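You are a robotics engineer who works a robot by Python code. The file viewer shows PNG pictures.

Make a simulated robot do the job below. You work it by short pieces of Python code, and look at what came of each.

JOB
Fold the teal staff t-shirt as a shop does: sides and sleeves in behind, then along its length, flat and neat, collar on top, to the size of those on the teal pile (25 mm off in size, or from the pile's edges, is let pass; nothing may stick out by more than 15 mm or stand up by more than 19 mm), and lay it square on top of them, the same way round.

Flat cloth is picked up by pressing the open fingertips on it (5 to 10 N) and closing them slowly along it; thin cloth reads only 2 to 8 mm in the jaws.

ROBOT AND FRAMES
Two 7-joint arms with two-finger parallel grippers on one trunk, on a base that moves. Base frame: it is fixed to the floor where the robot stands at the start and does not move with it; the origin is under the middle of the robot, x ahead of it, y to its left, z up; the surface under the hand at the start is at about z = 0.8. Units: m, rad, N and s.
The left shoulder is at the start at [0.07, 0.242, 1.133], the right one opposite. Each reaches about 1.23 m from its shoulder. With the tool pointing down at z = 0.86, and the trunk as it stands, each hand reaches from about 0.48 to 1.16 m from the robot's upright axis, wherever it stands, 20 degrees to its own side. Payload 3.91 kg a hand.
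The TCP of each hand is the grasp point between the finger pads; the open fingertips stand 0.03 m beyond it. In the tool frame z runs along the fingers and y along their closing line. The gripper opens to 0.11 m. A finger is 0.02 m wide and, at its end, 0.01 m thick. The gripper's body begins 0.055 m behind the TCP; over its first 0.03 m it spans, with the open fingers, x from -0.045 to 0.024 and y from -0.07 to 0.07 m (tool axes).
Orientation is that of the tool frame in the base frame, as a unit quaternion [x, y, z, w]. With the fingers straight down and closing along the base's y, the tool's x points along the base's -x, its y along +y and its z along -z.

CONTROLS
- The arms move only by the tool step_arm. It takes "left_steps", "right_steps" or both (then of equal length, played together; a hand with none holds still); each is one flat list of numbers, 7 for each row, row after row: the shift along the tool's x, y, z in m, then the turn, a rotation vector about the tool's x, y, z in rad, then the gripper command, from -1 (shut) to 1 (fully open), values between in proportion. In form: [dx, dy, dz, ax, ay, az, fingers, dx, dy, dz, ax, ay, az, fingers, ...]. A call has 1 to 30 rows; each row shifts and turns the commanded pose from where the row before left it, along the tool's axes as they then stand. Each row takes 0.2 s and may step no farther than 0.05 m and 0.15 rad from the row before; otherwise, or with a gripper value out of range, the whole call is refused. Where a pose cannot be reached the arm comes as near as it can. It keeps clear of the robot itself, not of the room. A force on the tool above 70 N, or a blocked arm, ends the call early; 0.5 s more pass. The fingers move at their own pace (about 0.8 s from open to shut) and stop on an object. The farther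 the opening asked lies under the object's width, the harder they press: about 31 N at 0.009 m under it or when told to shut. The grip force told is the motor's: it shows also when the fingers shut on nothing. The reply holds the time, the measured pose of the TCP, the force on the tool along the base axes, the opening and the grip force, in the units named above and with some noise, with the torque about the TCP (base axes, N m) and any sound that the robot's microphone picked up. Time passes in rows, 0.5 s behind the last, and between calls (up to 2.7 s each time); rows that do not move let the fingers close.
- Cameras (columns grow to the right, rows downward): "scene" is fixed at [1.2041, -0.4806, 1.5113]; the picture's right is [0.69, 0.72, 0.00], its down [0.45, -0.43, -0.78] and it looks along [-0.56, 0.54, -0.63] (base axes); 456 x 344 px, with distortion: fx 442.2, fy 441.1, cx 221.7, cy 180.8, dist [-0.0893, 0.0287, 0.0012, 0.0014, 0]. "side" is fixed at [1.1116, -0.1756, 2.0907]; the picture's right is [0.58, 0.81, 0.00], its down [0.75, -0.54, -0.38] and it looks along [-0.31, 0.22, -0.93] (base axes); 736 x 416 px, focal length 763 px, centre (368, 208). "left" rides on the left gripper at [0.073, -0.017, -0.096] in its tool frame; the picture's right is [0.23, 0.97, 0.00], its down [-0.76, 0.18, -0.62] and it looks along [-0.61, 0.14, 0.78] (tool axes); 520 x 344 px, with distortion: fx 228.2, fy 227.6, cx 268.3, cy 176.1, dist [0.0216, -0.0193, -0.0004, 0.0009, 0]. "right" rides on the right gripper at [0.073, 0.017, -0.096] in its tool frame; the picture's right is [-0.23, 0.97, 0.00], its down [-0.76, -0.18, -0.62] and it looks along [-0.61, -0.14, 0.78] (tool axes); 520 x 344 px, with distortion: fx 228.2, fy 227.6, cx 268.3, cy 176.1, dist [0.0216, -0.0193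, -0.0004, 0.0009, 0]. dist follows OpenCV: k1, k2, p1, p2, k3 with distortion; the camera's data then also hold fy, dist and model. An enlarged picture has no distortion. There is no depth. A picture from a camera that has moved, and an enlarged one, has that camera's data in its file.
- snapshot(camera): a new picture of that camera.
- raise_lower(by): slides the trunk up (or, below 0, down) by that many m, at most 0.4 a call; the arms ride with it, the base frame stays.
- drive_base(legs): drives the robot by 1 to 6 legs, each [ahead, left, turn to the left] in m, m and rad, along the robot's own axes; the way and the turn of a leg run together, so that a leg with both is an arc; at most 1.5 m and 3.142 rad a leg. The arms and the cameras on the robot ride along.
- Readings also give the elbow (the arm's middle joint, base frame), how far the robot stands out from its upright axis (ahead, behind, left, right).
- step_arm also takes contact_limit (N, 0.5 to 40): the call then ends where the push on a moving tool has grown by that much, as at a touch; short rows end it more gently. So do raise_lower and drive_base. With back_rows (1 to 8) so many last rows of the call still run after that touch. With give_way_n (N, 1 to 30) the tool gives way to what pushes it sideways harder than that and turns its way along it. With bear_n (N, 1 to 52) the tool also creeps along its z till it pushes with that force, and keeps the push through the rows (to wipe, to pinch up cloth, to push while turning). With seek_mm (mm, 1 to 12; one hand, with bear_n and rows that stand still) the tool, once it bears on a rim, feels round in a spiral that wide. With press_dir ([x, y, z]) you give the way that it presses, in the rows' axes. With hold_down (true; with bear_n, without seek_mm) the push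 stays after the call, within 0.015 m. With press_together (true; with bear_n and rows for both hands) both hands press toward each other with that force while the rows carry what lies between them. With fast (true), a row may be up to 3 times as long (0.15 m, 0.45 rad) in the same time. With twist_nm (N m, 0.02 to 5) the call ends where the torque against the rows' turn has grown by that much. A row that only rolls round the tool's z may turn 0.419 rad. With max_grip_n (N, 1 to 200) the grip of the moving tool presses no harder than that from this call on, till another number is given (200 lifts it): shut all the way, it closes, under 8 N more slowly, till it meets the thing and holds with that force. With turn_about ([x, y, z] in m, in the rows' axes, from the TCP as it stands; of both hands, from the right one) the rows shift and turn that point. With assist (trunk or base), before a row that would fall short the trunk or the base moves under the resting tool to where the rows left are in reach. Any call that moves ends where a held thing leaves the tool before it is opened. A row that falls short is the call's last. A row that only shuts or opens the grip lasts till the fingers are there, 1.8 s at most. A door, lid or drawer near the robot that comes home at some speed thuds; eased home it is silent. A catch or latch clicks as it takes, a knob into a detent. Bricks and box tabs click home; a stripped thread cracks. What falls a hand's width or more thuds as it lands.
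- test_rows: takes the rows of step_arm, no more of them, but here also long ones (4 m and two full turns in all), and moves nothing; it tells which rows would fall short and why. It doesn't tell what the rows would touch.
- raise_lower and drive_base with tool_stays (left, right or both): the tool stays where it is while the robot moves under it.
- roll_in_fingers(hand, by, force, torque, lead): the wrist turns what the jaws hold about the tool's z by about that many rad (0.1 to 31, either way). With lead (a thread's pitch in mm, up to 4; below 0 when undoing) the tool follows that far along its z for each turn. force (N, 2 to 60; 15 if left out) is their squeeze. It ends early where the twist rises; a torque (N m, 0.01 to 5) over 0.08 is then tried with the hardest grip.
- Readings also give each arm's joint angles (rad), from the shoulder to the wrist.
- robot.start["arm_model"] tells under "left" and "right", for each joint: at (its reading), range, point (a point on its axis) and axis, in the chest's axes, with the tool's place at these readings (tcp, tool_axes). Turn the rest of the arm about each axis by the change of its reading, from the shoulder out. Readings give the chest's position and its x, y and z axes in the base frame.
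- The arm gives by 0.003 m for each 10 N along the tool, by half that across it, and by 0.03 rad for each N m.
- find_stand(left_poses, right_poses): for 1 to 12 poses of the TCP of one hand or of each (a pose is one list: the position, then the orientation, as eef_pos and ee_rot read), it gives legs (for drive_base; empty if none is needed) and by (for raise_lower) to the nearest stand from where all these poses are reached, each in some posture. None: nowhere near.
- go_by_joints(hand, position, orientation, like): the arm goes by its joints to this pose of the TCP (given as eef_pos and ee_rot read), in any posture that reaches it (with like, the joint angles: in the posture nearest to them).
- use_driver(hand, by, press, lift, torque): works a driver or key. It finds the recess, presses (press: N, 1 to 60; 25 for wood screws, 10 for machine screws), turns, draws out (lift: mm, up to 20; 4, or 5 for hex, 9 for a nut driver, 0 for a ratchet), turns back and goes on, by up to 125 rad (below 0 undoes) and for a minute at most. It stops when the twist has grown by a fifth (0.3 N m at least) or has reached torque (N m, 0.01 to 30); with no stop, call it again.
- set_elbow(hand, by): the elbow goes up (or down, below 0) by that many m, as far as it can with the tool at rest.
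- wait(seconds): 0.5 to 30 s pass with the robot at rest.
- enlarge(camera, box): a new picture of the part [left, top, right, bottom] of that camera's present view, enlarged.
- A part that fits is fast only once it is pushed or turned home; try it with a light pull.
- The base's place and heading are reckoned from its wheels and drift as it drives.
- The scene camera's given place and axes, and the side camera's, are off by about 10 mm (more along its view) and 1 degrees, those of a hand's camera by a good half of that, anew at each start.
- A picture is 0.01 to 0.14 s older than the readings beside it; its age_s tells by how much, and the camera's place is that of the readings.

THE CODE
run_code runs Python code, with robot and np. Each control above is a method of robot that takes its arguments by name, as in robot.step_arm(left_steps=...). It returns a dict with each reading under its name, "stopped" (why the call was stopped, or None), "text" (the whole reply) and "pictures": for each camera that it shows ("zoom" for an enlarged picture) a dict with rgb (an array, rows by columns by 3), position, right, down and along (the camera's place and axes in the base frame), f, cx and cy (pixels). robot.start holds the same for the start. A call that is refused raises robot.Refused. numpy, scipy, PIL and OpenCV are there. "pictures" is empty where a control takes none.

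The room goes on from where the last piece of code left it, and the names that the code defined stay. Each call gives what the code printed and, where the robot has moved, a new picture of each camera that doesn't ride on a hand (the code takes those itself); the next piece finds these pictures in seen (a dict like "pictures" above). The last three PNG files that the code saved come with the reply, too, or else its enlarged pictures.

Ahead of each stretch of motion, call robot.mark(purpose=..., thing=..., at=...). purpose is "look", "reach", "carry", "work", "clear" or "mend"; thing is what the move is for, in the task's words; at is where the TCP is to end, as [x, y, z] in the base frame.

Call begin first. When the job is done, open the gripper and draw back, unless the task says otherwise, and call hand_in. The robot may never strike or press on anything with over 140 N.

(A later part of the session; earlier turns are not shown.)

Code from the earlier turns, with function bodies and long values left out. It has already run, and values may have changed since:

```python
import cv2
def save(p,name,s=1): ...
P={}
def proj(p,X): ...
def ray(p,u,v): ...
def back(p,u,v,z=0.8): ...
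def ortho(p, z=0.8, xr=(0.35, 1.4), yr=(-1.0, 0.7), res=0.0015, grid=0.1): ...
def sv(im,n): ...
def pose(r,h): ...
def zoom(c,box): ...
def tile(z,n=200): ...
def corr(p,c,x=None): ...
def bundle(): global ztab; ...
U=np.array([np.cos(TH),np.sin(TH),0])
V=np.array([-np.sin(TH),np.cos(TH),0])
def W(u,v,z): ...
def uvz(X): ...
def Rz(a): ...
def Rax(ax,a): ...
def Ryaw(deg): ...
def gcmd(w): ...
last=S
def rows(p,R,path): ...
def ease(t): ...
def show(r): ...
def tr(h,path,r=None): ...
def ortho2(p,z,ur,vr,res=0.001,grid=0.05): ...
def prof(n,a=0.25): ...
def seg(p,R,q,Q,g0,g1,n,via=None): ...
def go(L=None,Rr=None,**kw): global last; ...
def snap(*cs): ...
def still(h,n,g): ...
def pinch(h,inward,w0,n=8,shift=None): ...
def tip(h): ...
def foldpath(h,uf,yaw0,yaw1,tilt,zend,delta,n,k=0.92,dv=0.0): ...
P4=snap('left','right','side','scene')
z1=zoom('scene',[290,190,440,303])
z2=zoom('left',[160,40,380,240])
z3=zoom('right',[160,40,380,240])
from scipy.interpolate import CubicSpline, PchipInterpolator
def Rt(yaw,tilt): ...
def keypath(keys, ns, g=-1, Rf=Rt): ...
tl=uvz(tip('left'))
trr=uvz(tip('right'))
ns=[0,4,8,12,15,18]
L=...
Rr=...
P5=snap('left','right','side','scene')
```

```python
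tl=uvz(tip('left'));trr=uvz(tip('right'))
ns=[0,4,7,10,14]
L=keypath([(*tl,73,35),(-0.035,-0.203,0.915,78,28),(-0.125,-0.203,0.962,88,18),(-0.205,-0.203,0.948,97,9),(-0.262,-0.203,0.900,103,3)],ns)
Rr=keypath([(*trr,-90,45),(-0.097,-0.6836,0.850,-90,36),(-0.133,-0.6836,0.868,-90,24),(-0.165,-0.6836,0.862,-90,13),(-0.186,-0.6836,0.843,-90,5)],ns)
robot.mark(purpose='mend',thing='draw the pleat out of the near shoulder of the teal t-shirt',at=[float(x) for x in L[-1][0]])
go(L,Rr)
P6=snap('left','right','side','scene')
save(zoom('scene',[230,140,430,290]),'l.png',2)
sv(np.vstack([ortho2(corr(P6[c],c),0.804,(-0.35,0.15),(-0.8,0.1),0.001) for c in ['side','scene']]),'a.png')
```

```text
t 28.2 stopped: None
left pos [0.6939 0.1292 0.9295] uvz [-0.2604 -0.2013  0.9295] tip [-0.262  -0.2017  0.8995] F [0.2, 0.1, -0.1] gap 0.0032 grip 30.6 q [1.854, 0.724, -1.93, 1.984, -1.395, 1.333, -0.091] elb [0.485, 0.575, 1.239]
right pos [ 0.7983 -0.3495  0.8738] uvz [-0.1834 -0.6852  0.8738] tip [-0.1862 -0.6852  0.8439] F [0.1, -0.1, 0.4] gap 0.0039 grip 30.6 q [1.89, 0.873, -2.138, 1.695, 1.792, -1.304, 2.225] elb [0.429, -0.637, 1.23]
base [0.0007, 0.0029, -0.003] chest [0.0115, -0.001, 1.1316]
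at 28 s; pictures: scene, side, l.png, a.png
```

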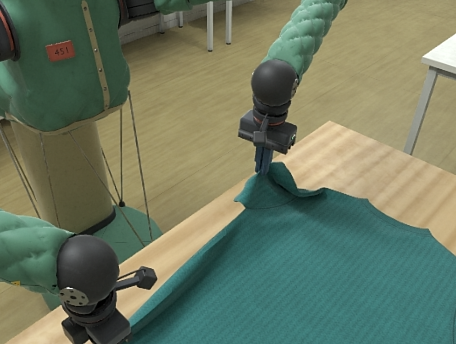

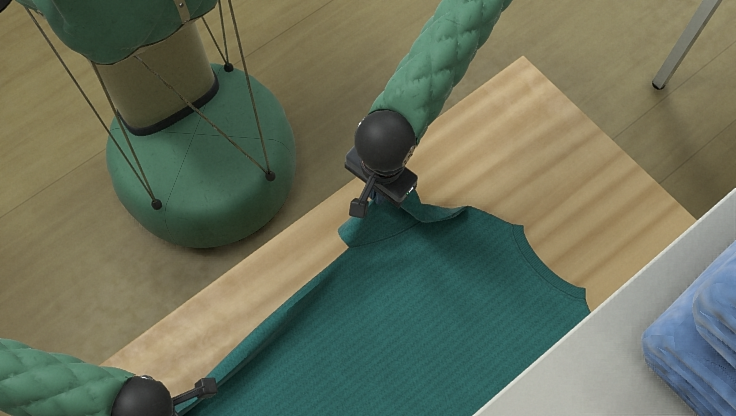

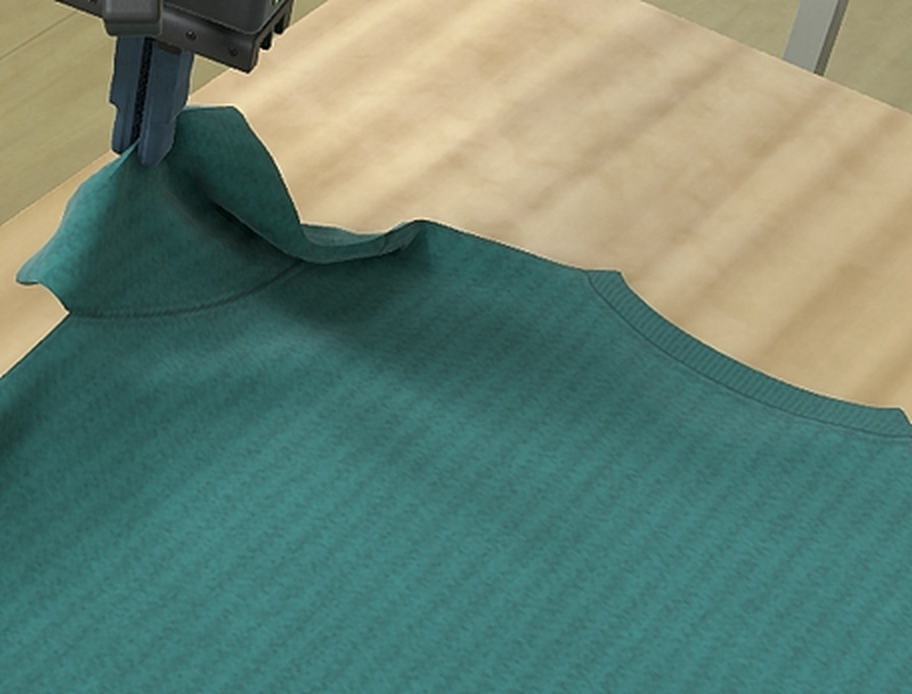

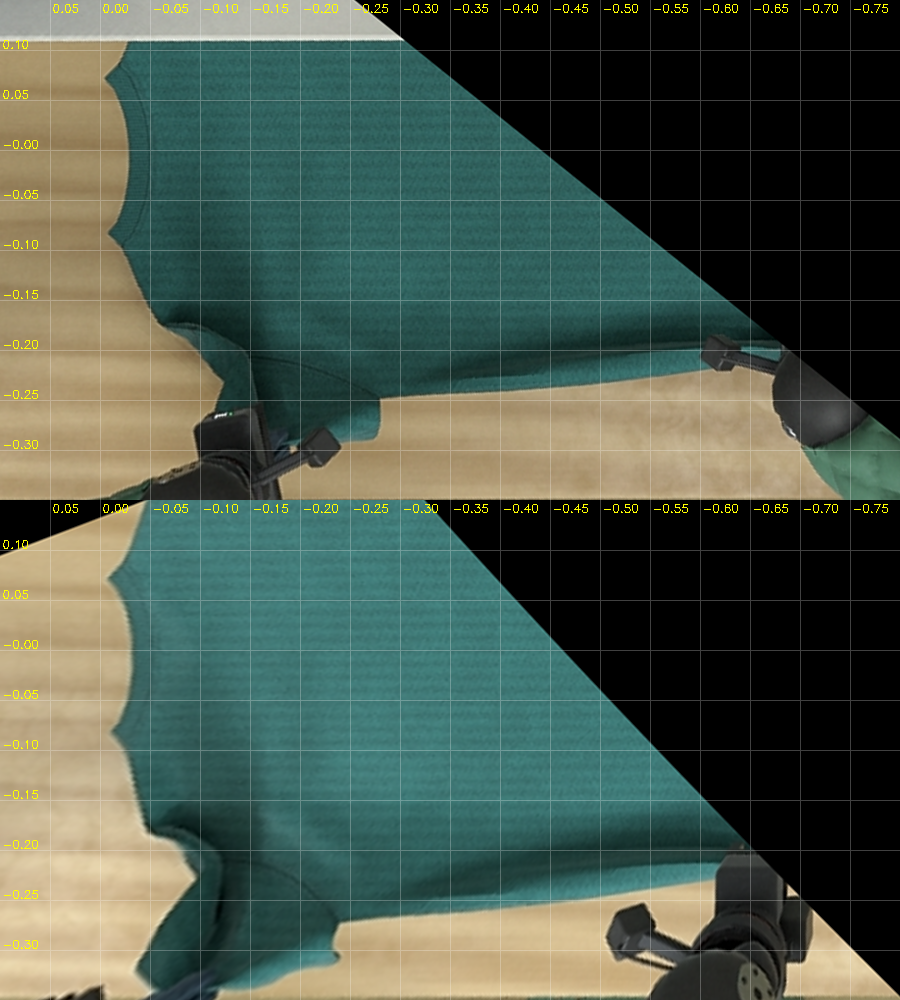

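```python
tl=uvz(tip('left'));trr=uvz(tip('right'))
ns=[0,5,8,11,14,18]
L=keypath([(*tl,103,3),(-0.165,-0.203,0.946,92,13),(-0.095,-0.203,0.933,84,21),(-0.043,-0.203,0.898,78,28),(-0.010,-0.203,0.858,75,32),(0.010,-0.203,0.827,73,35)],ns)
Rr=keypath([(*trr,-90,5),(-0.147,-0.684,0.864,-90,17),(-0.120,-0.684,0.860,-90,27),(-0.100,-0.684,0.848,-90,35),(-0.088,-0.684,0.834,-90,41),(-0.080,-0.684,0.822,-90,45)],ns)
robot.mark(purpose='work',thing='fold the near side and sleeve of the teal t-shirt in',at=[float(x) for x in L[-1][0]])
go(L,Rr)
P7=snap('left','right','side','scene')
save(zoom('scene',[280,180,450,308]),'l.png',2);save(P7['left'],'r.png',2)
sv(np.vstack([ortho2(corr(P7[c],c),0.808,(-0.3,0.2),(-0.8,0.1),0.001) for c in ['side','scene']]),'a.png')
```

```text
t 32.5 stopped: None
left pos [0.9801 0.1376 0.8522] uvz [ 0.0258 -0.2092  0.8522] tip [ 0.0095 -0.204   0.8276] F [-1.1, 0.6, -0.2] gap 0.0032 grip 31.3 q [1.557, 0.14, -1.918, 0.592, -1.178, 1.955, -1.375] elb [0.61, 0.283, 1.114]
right pos [ 0.9228 -0.3411  0.8437] uvz [-0.0587 -0.6839  0.8437] tip [-0.0798 -0.6837  0.8224] F [0.0, 0.6, 0.9] gap 0.0039 grip 31.1 q [1.627, 0.422, -2.124, 0.796, 2.176, -1.986, 1.812] elb [0.576, -0.436, 1.142]
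base [0.0007, 0.0029, -0.003] chest [0.015, -0.0017, 1.1326]
at 33 s; pictures: scene, side, l.png, r.png, a.png
```

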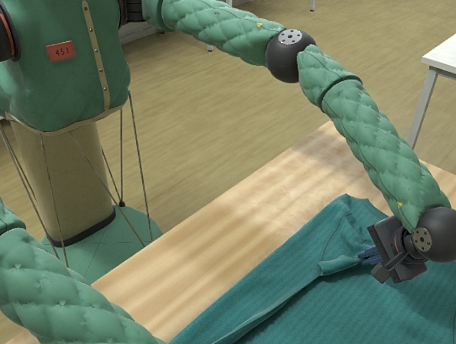

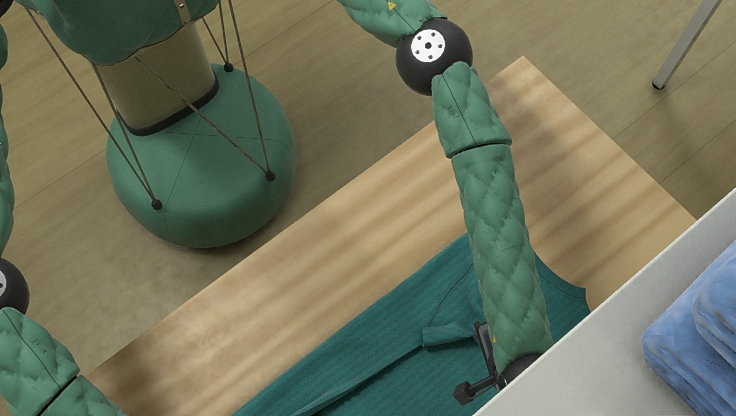

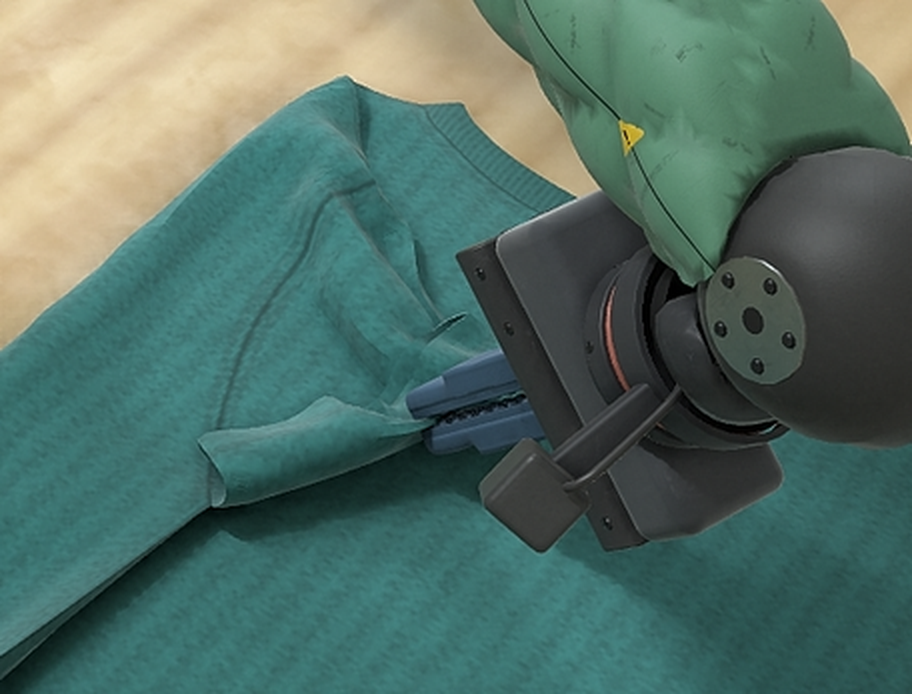

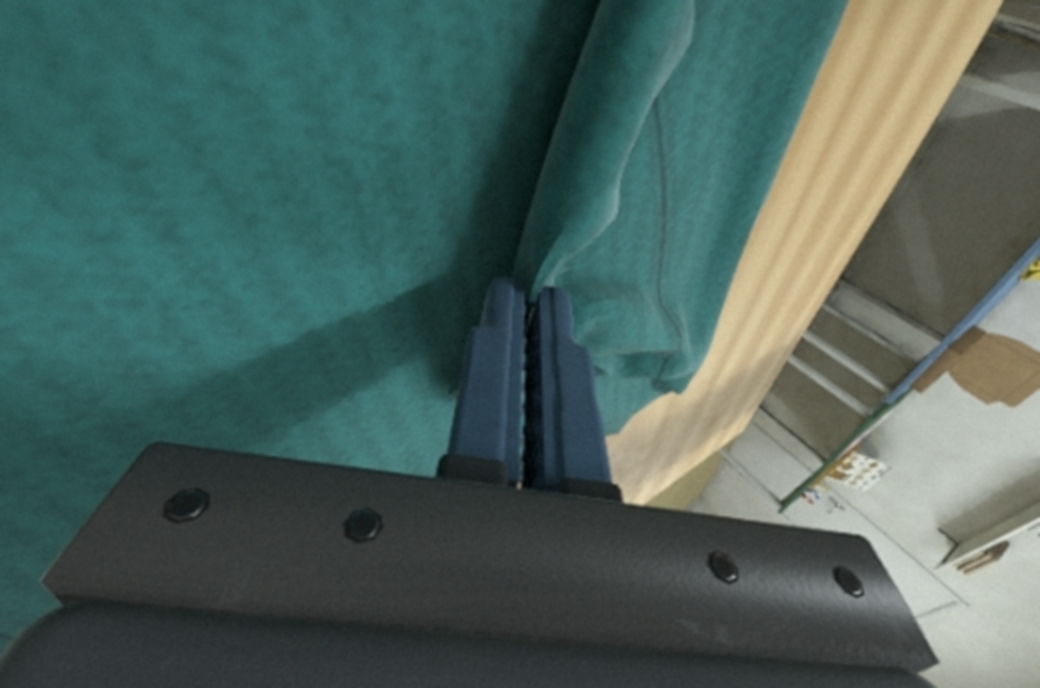

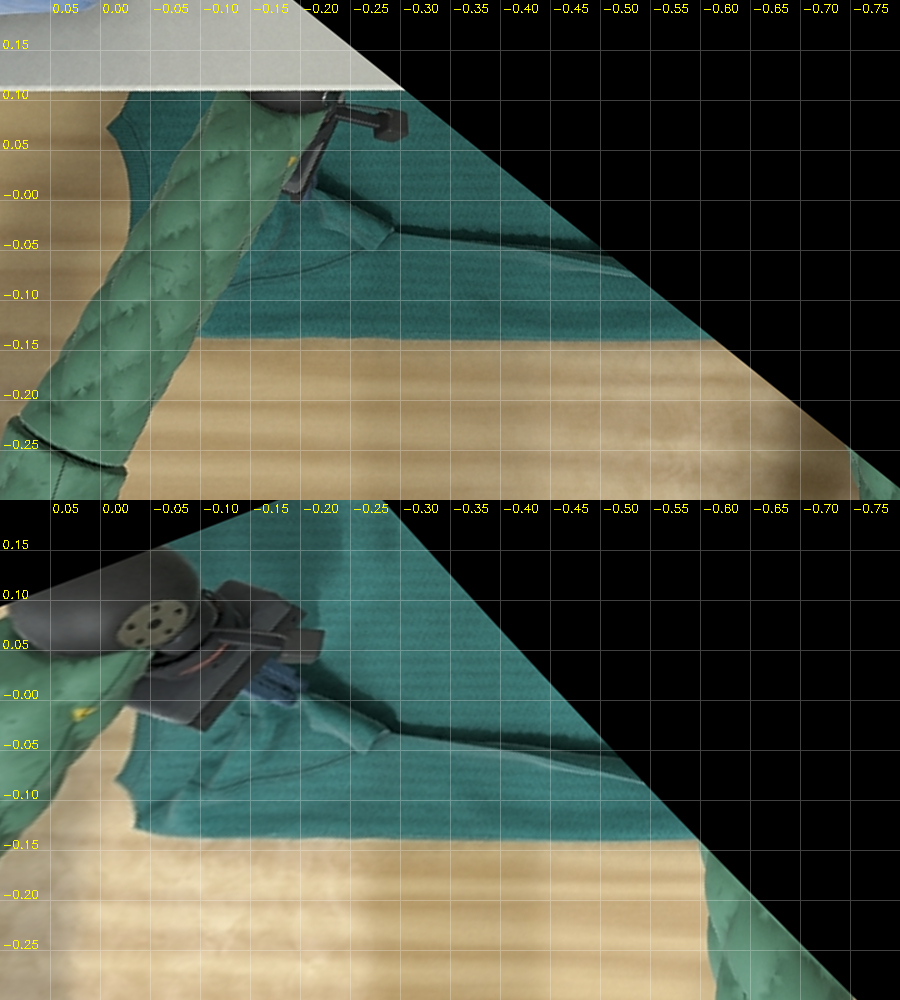

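```python
def release(h,yaw0,tilt0,yaw1,end,w=0.034,n=11,wend=0.04):
    t=uvz(tip(h)); a=np.radians(tilt0); sg=np.sign(tilt0)
    up=np.array([-sg*np.cos(a),0,abs(np.sin(a))]); bk=np.array([np.sin(a),0,np.cos(a)])
    k1=t+up*(w/2-0.002)*0.8+bk*0.006; k2=k1+bk*0.035
    path=keypath([(*t,yaw0,tilt0),(*k1,yaw0,tilt0),(*k2,yaw0,tilt0*0.85),(*end,yaw1,0)],[0,3,6,n])
    ws=[w*0.45,w*0.8,w]+[w]*2+[wend]*(n-5)
    return [(p,R,gcmd(x)) for (p,R,_),x in zip(path,ws)]
L=release('left',73,35,73,(0.075,-0.2,0.94));Rr=release('right',-90,45,-90,(0.0,-0.684,0.94))
print(robot.test_rows(left_steps=rows(*pose(last,'left'),L),right_steps=rows(*pose(last,'right'),Rr))['text'])
robot.mark(purpose='clear',thing='near side of the teal t-shirt',at=[float(x) for x in L[-1][0]])
go(L,Rr)
P8=snap('left','right','side','scene')
save(P8['left'],'l.png',2);save(P8['right'],'r.png',2)
sv(np.vstack([ortho2(corr(P8[c],c),0.808,(-0.3,0.2),(-0.8,0.1),0.001) for c in ['side','scene']]),'a.png')
```

```text
every row is in reach
Traceback (most recent call last):
  File "code18", line 12, in <module>
    go(L,Rr)
    ~~^^^^^^
  File "code9", line 16, in go
    last=robot.step_arm(**a,**kw); LOG.append(last); show(last); return last
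Refused: row 8 steps farther than a row can; nothing moved
at 33 s; pictures: scene, side
```

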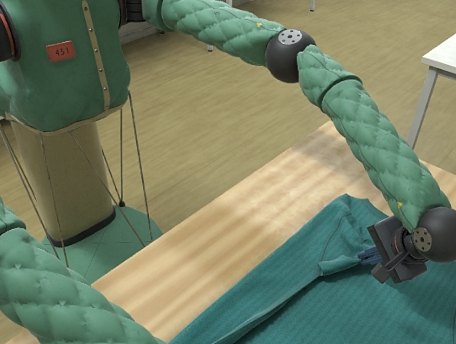

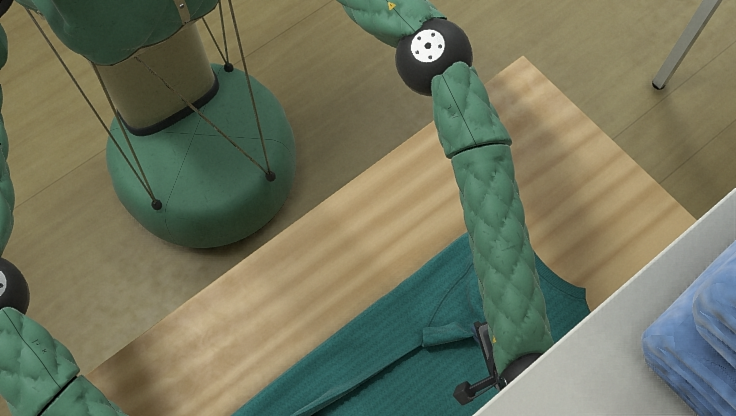

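```python
def maxstep(h,path):
    a=np.array(rows(*pose(last,h),path)).reshape(-1,7); return np.linalg.norm(a[:,:3],axis=1).max().round(4),np.linalg.norm(a[:,3:6],axis=1).max().round(3)
L=release('left',73,35,73,(0.075,-0.2,0.94),n=14);Rr=release('right',-90,45,-90,(0.0,-0.684,0.94),n=14)
print(maxstep('left',L),maxstep('right',Rr))
go(L,Rr)
P8=snap('left','right','side','scene')
save(P8['left'],'l.png',2);save(P8['right'],'r.png',2)
sv(np.vstack([ortho2(corr(P8[c],c),0.808,(-0.3,0.2),(-0.8,0.1),0.001) for c in ['side','scene']]),'a.png')
```

```text
(np.float64(0.0144), np.float64(0.089)) (np.float64(0.0162), np.float64(0.114))
t 36.0 stopped: None
left pos [1.0306 0.1493 0.9689] uvz [ 0.0769 -0.2004  0.9689] tip [ 0.0767 -0.2004  0.9389] F [-0.1, 0.1, 0.0] gap 0.0404 grip 0.1 q [1.751, 0.354, -1.88, 0.983, -1.297, 1.457, -1.222] elb [0.583, 0.397, 1.215]
right pos [ 0.9815 -0.3381  0.9698] uvz [ 1.000e-04 -6.842e-01  9.698e-01] tip [ 2.000e-04 -6.843e-01  9.398e-01] F [-0.2, 0.2, 0.1] gap 0.0399 grip 0.0 q [1.888, 0.616, -2.091, 1.194, 1.929, -1.356, 1.986] elb [0.512, -0.529, 1.26]
base [0.0007, 0.0029, -0.003] chest [0.0142, -0.0015, 1.1328]
at 36 s; pictures: scene, side, l.png, r.png, a.png
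```

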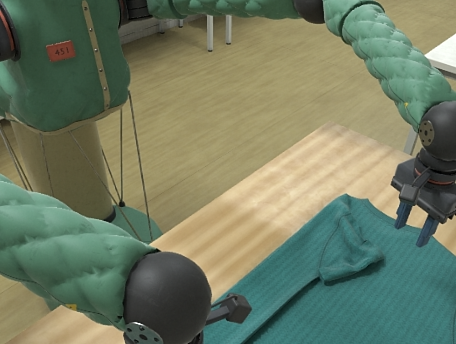

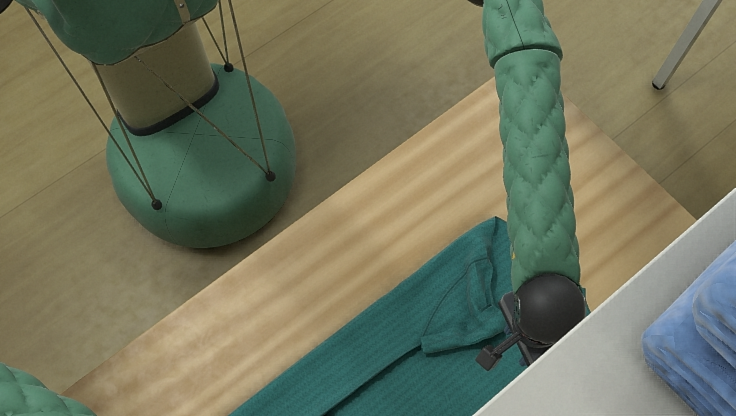

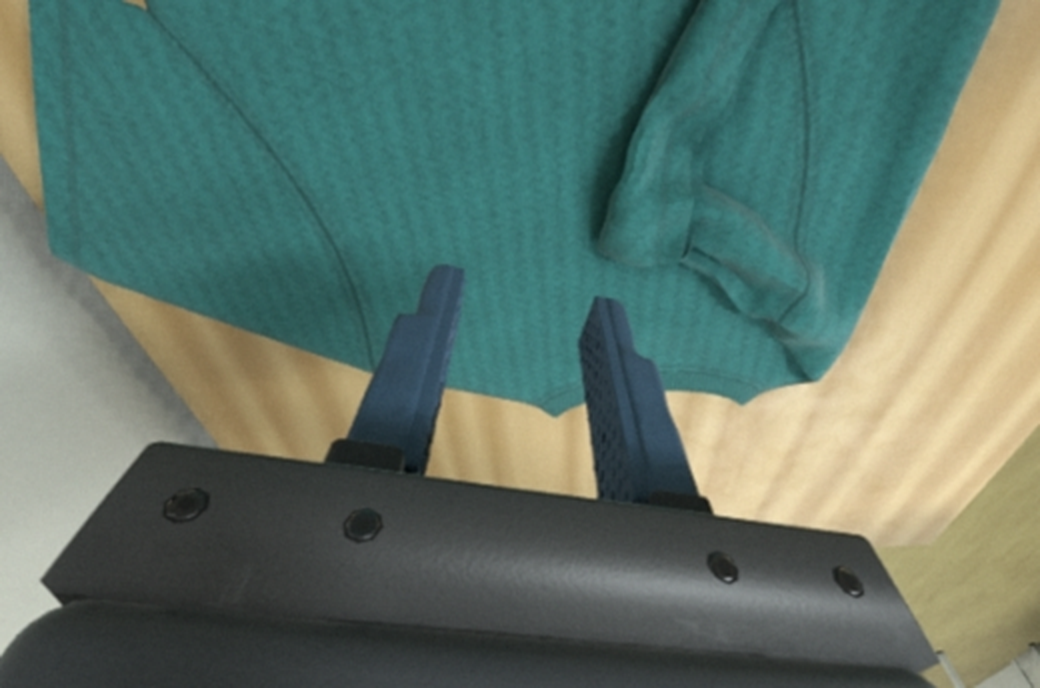

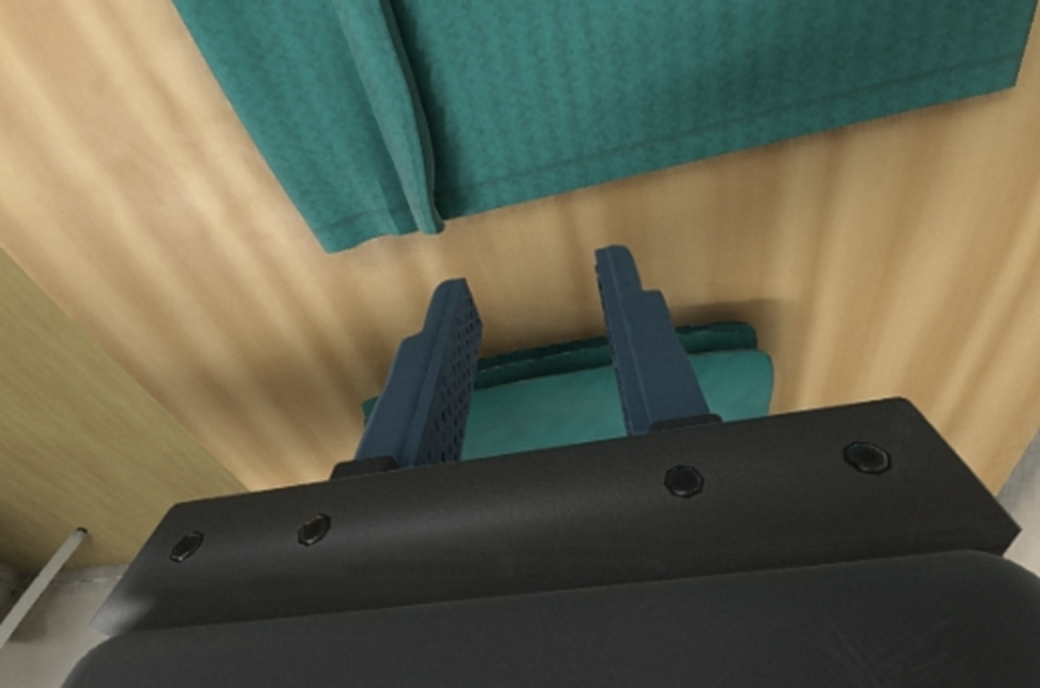

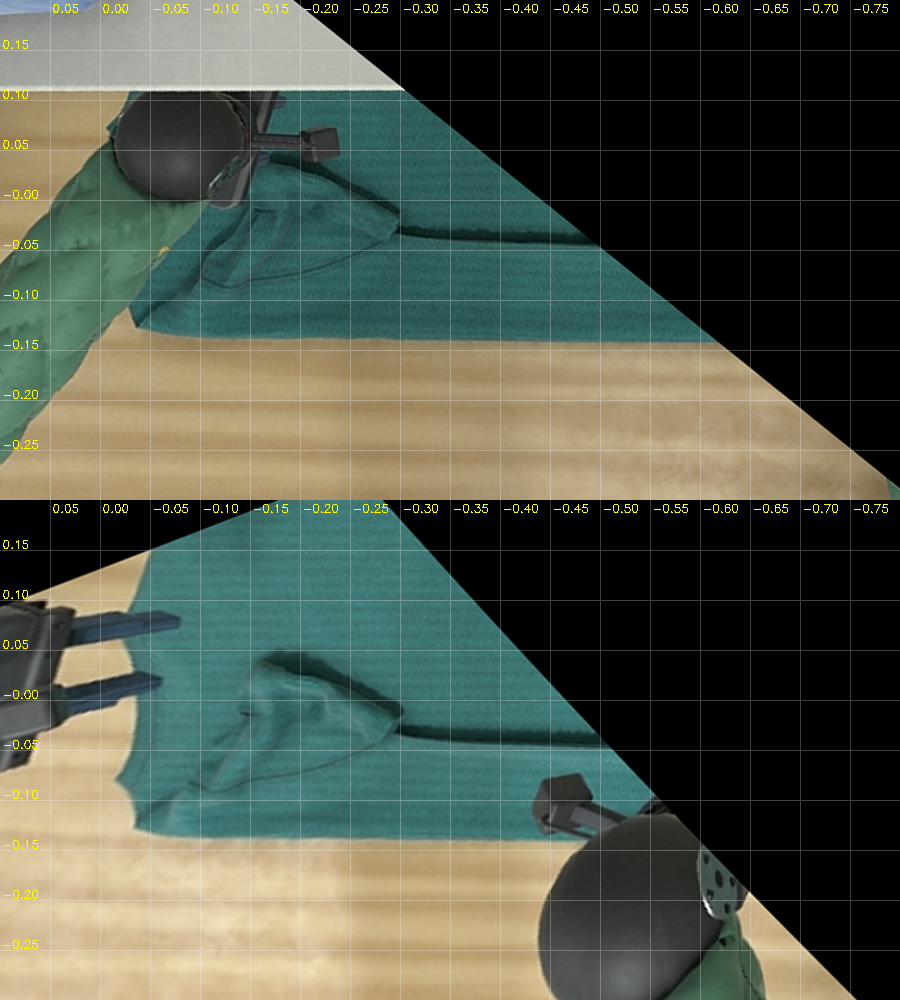

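```python
z1=zoom('scene',[300,185,420,295]);z2=zoom('left',[280,30,450,200]);z3=zoom('right',[140,20,280,140]);z4=zoom('side',[400,220,540,370])
def mont(zs,name,h=620):
    ims=[cv2.resize(np.ascontiguousarray(z['rgb']),(int(z['rgb'].shape[1]*h/z['rgb'].shape[0]),h),interpolation=cv2.INTER_CUBIC) for z in zs]
    im=np.hstack(ims).astype(float); im=np.clip((im-20)*1.35,0,255).astype(np.uint8); sv(im,name)
mont([z1,z2],'a.png');mont([z3,z4],'b.png')
sv(np.hstack([ortho2(corr(P8['left'],'left'),0.804,(-0.2,0.5),(-0.4,0.1),0.001),ortho2(corr(P8['right'],'right'),0.804,(-0.2,0.5),(-0.95,-0.5),0.001)]),'c.png')
```

```text
at 36 s; pictures: a.png, c.png
```

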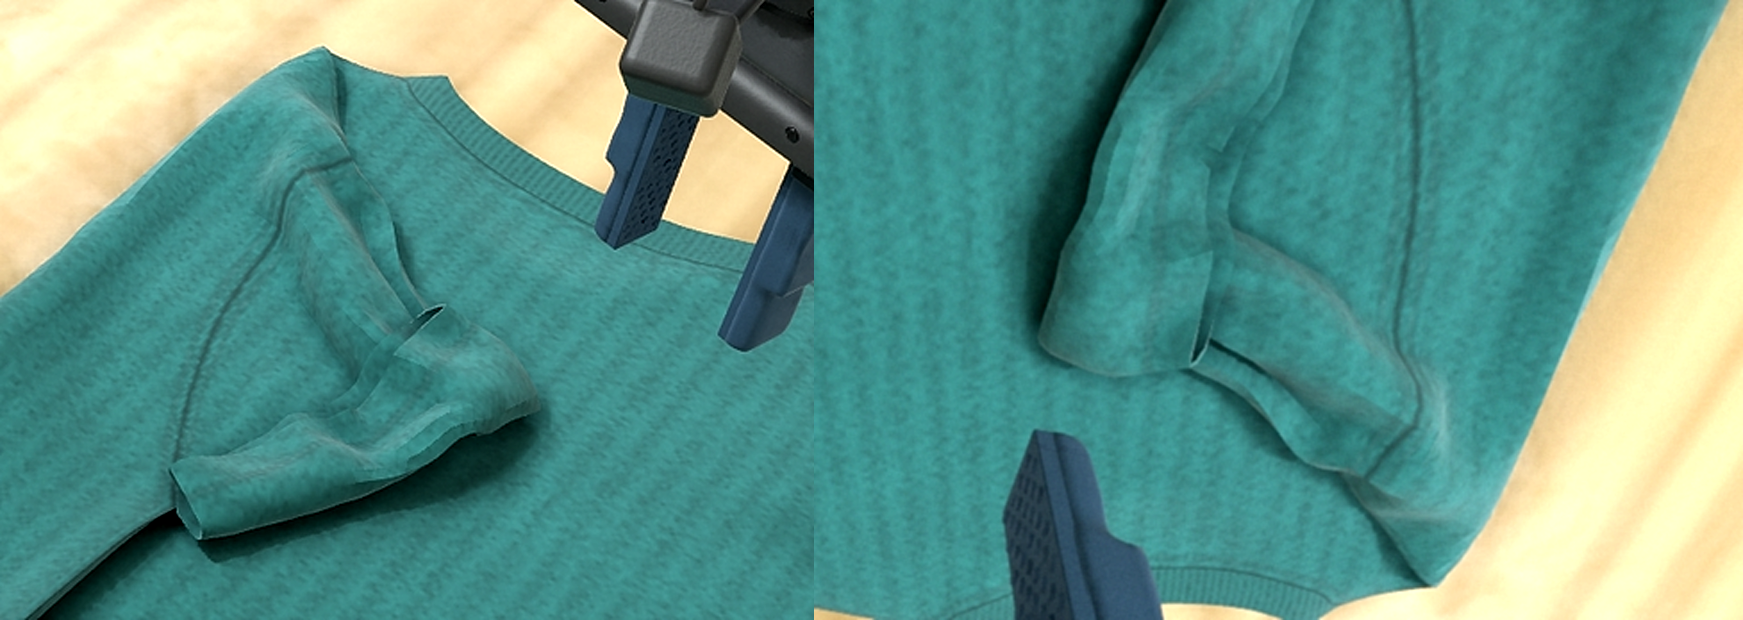

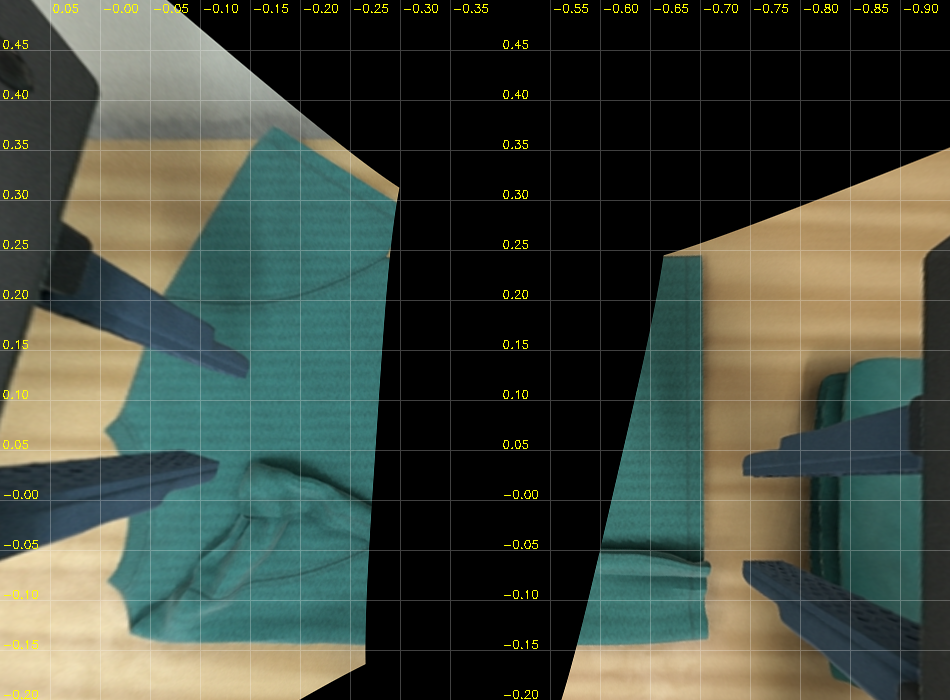

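View /workdir/runs/start0/b.png

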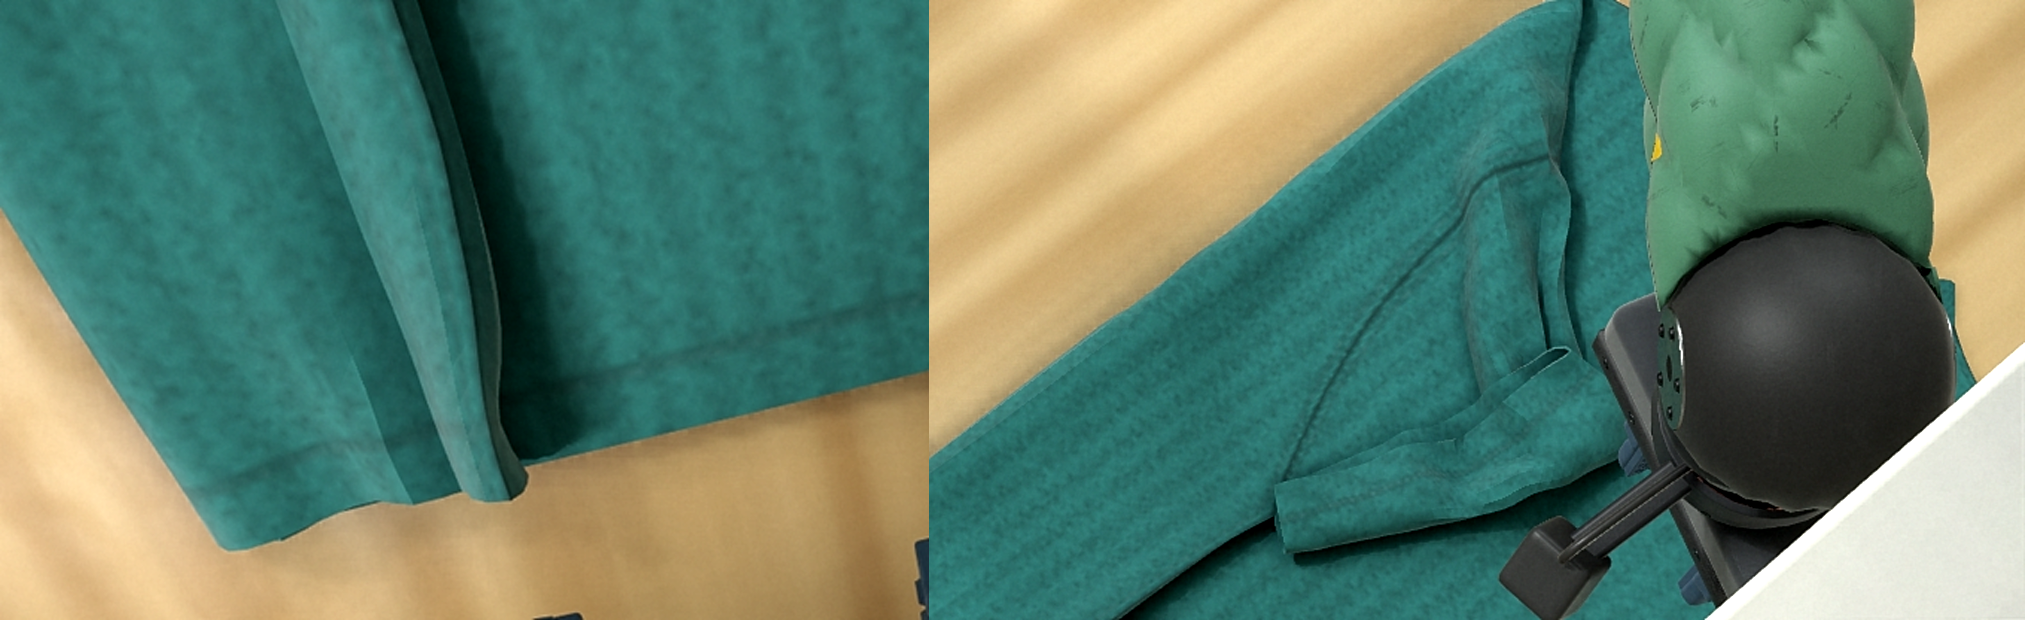

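```python
def zoom_at(c,pic,X,half):
    H,Wd=pic['rgb'].shape[:2]
    pts=np.array([X+a*half*U+b*half*V for a in(-1,1) for b in(-1,1)])
    uv=proj(corr(pic,c),pts); lo=np.maximum(uv.min(0),0);hi=np.minimum(uv.max(0),[Wd,H])
    return corr(zoom(c,[lo[0],lo[1],hi[0],hi[1]]),c)
def gray_o(p,z,ur,vr,res):
    im=ortho2(p,z,ur,vr,res,grid=0).astype(np.float32); g=np.log(im[...,1]+5)
    return g,(im.sum(-1)>0)
def sweep(pa,pb,ur,vr,zs,res=0.001,win=6):
    sc=[]
    for z in zs:
        o=[]
        for p in(pa,pb):
            g,m=gray_o(p,z,ur,vr,res); g=cv2.GaussianBlur(g,(0,0),0.8)-cv2.GaussianBlur(g,(0,0),3.5); g=np.clip(g,-0.06,0.06)
            o.append(g*cv2.erode(m.astype(np.uint8),np.ones((9,9))))
        B=lambda a:cv2.GaussianBlur(a,(0,0),win)
        sc.append(B(o[0]*o[1])/np.sqrt(B(o[0]**2)*B(o[1]**2)+1e-12))
    sc=np.array(sc); return np.asarray(zs)[sc.argmax(0)],sc.max(0)
def hshow(Hm,C,pa,ur,vr,z0,span=0.035,res=0.001,thr=0.35,s=2,step=20):
    col=cv2.applyColorMap(np.clip((Hm-z0)/span*255,0,255).astype(np.uint8),cv2.COLORMAP_TURBO)[...,::-1].copy(); col[C<thr]=40
    col=cv2.resize(col,None,fx=s,fy=s,interpolation=cv2.INTER_NEAREST)
    for i in range(step//2,Hm.shape[0],step):
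        for j in range(step//2,Hm.shape[1],step):
            if C[i,j]>thr: cv2.putText(col,'%d'%round((Hm[i,j]-z0)*1000),(j*s-7,i*s+4),0,0.38,(255,255,255),1)
    base=ortho2(pa,z0+0.012,ur,vr,res/s)
    h=min(base.shape[0],col.shape[0]); return np.hstack([base[:h],col[:h]])
X=W(-0.04,-0.18,0.81)
za=zoom_at('scene',P8['scene'],X,0.13);zb=zoom_at('side',P8['side'],X,0.13);zc=zoom_at('left',P8['left'],X,0.13)
ur=(-0.17,0.09);vr=(-0.33,-0.01);zs=np.arange(0.795,0.84,0.001)
Hm,C=sweep(za,zb,ur,vr,zs);Hm2,C2=sweep(za,zc,ur,vr,zs)
sv(np.vstack([hshow(Hm,C,zb,ur,vr,0.8),hshow(Hm2,C2,zc,ur,vr,0.8)]),'a.png')
pl0=corr(P['left'],'left')
for px in [(750,345),(850,356),(1036,383),(850,364),(1036,392)]: print(px,uvz(back(pl0,px[0]/2,px[1]/2,0.0)).round(3))
save(zoom('left',[0,40,150,240]),'b.png',1.5)
```

```text
(750, 345) [0.389 0.828 0.   ]
(850, 356) [0.377 1.182 0.   ]
(1036, 383) [0.377 1.923 0.   ]
(850, 364) [0.409 1.203 0.   ]
(1036, 392) [0.416 1.961 0.   ]
at 36 s; pictures: a.png, b.png
```

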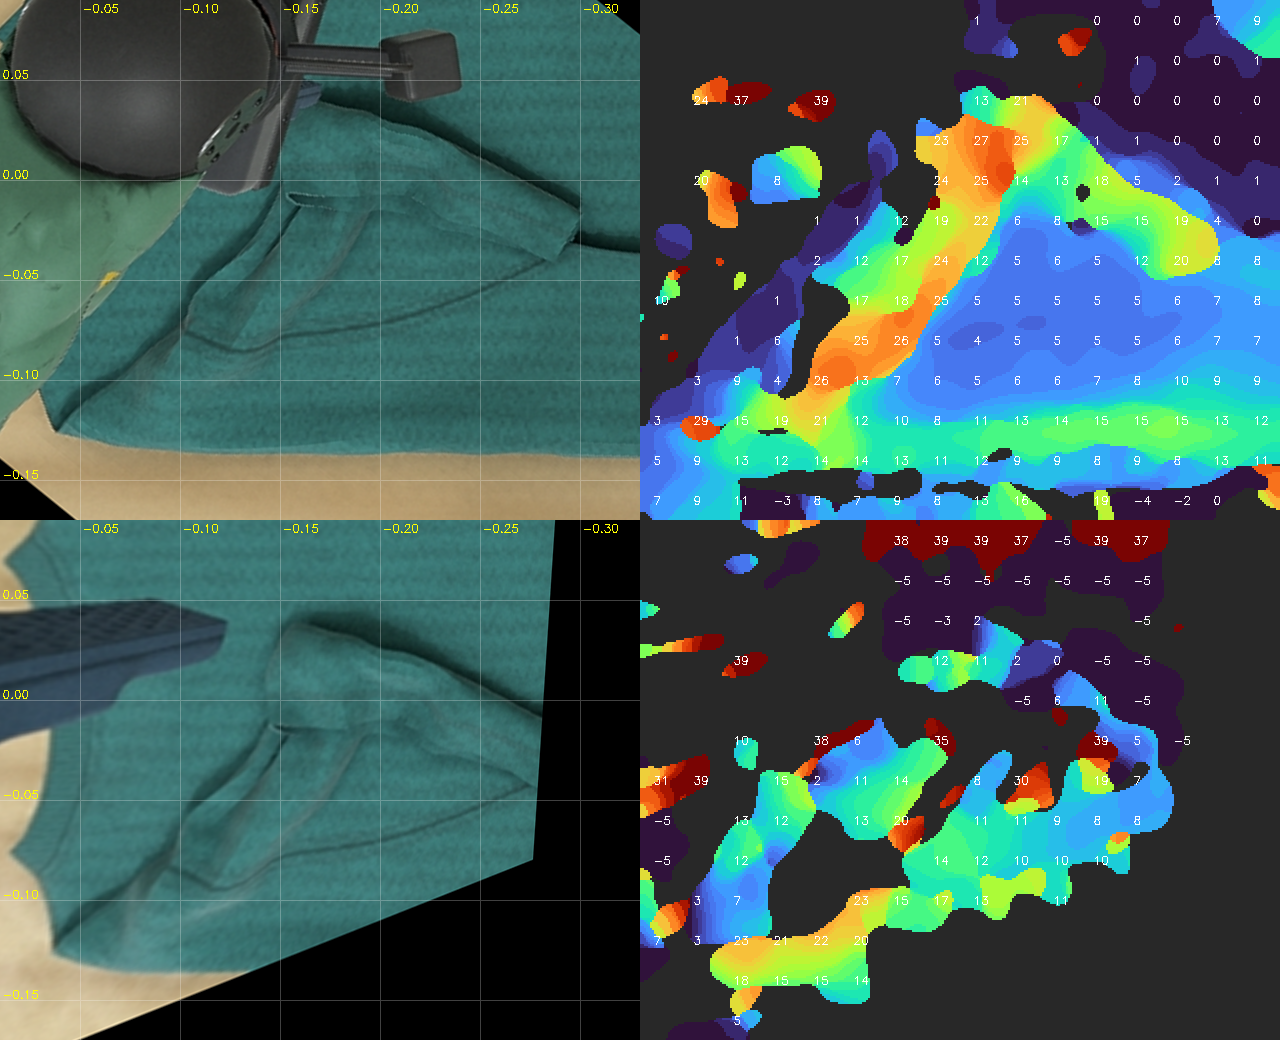

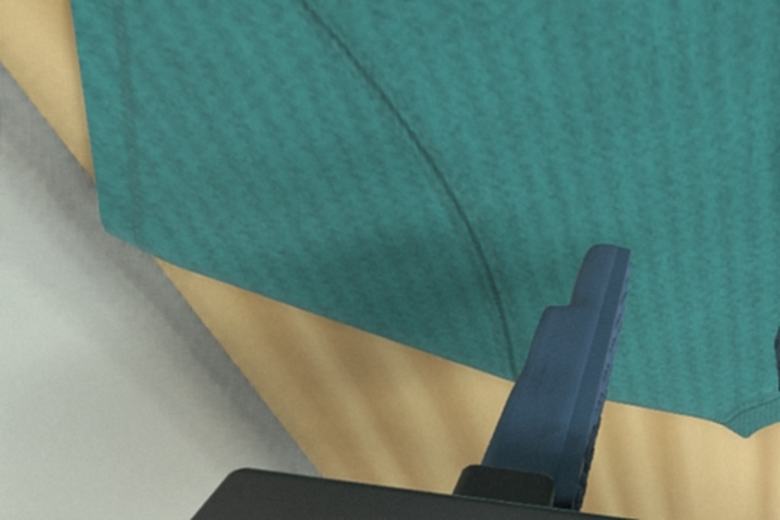

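```python
tl=uvz(tip('left'));trr=uvz(tip('right'))
ns=[0,5,9]
L=keypath([(*tl,73,0),(-0.022,-0.211,0.875,98,-2),(-0.036,-0.213,0.815,104,-2.5)],ns,g=gcmd(0.003))
Rr=keypath([(*trr,-90,0),(-0.088,-0.678,0.875,-90,-2),(-0.101,-0.677,0.816,-90,-3)],ns,g=gcmd(0.003))
print(maxstep('left',L),maxstep('right',Rr))
robot.mark(purpose='mend',thing='smooth out the curled near sleeve and hem corner of the teal t-shirt',at=[float(x) for x in L[-1][0]])
go(L,Rr)
go(still('left',4,gcmd(0.003)),still('right',4,gcmd(0.003)),bear_n=4)
z2=zoom('left',[150,50,390,230]);z3=zoom('right',[150,50,390,230]);mont([z2,z3],'a.png',500)
```

```text
(np.float64(0.0323), np.float64(0.12)) (np.float64(0.0298), np.float64(0.009))
t 38.8 stopped: None
left pos [0.9171 0.1302 0.8453] uvz [-0.0375 -0.213   0.8453] tip [-0.0362 -0.2126  0.8153] F [-0.2, -0.2, 0.0] gap 0.0025 grip 0.1 q [1.724, 0.49, -1.99, 1.414, -1.428, 1.23, -0.389] elb [0.559, 0.467, 1.194]
right pos [ 0.8778 -0.3366  0.8462] uvz [-0.1033 -0.6768  0.8462] tip [-0.1019 -0.6766  0.8162] F [0.0, 0.1, 0.3] gap 0.0019 grip 0.0 q [1.857, 0.768, -2.176, 1.545, 1.77, -1.131, 2.194] elb [0.469, -0.596, 1.229]
base [0.0007, 0.0029, -0.003] chest [0.013, -0.0015, 1.1325]
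t 40.1 stopped: None
left pos [0.9173 0.1303 0.8389] uvz [-0.0373 -0.2129  0.8389] tip [-0.036  -0.2125  0.8089] F [0.0, -0.1, 0.3] gap 0.0025 grip 0.0 q [1.717, 0.489, -1.991, 1.412, -1.431, 1.225, -0.389] elb [0.56, 0.467, 1.191]
right pos [ 0.8779 -0.3368  0.8406] uvz [-0.1032 -0.677   0.8406] tip [-0.1018 -0.6769  0.8106] F [-0.1, -0.3, 0.8] gap 0.0019 grip 0.1 q [1.85, 0.768, -2.176, 1.543, 1.765, -1.126, 2.194] elb [0.47, -0.596, 1.226]
base [0.0007, 0.0029, -0.003] chest [0.013, -0.0015, 1.1325]
at 40 s; pictures: scene, side, a.png
```

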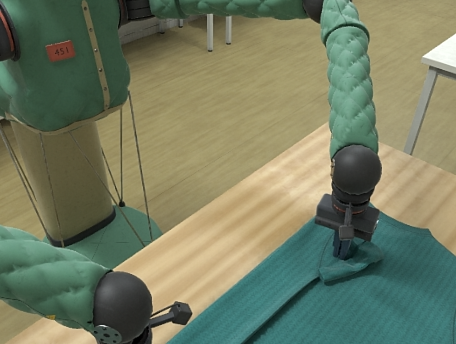

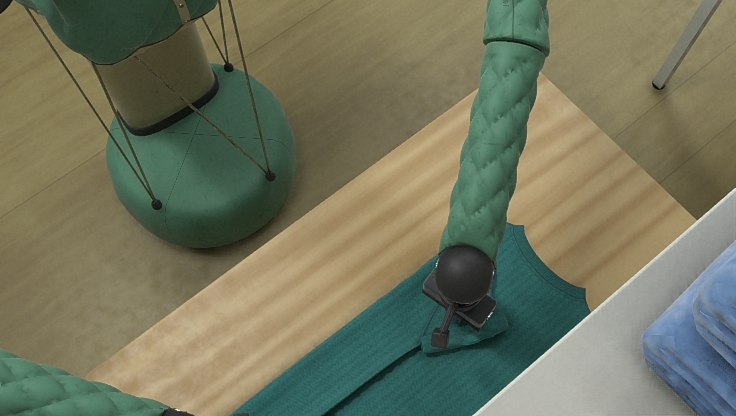

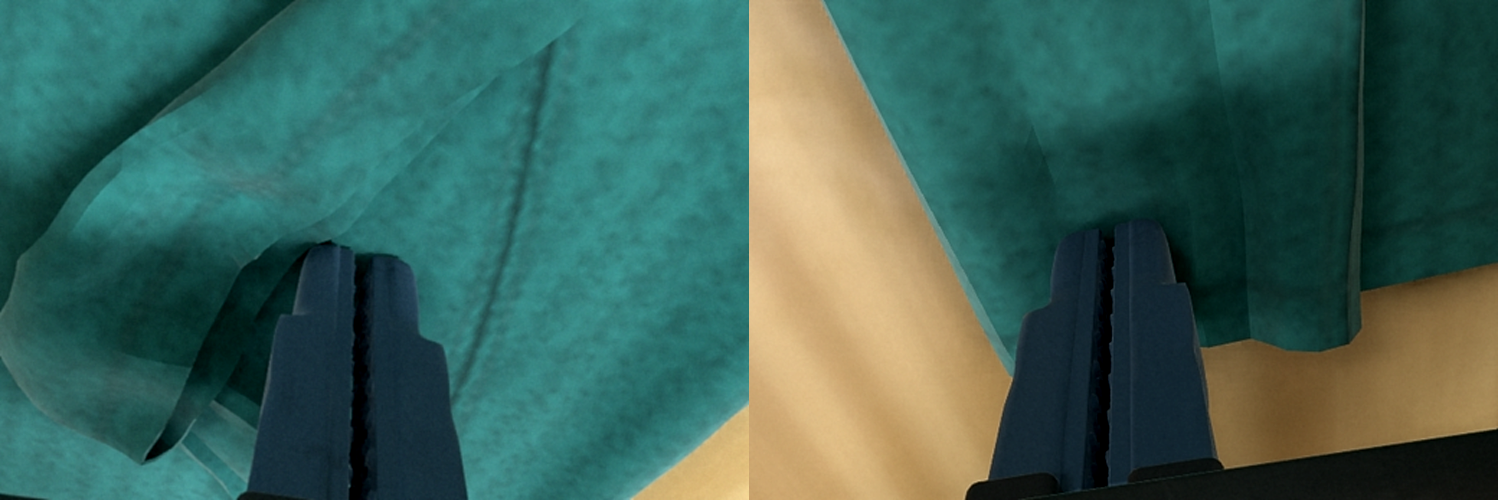

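```python
def spread(h,outward,w1,n=10,pre=4,frac=0.5,w0=0.003):
    p,R=pose(last,h); d=R[:,1]*np.sign(R[:,1]@outward); out=[(p,R,gcmd(w0))]*pre
    for i in range(1,n+1):
        w=w0+(w1-w0)*i/n; out.append((p+d*(w-w0)*frac,R,gcmd(w)))
    return out
go(spread('left',U,0.11),spread('right',U,0.075),bear_n=4)
P9=snap('left','right','side','scene')
mont([P9['left'],P9['right']],'a.png',500); mont([zoom('scene',[300,185,420,295]),zoom('side',[400,220,540,370])],'b.png')
```

```text
t 43.4 stopped: None
left pos [0.9691 0.1466 0.8371] uvz [ 0.0154 -0.1996  0.8371] tip [ 0.0164 -0.1993  0.8071] F [-0.5, -0.7, 3.3] gap 0.11 grip 0.0 q [1.679, 0.443, -1.963, 1.236, -1.398, 1.253, -0.517] elb [0.572, 0.443, 1.174]
right pos [ 0.9143 -0.3343  0.8365] uvz [-0.0668 -0.6766  0.8365] tip [-0.0655 -0.6767  0.8065] F [-1.0, -0.4, 4.2] gap 0.0748 grip 0.5 q [1.806, 0.714, -2.145, 1.428, 1.787, -1.148, 2.142] elb [0.492, -0.573, 1.214]
base [0.0007, 0.0029, -0.003] chest [0.0128, -0.0013, 1.1325]
at 43 s; pictures: scene, side, a.png, b.png
```

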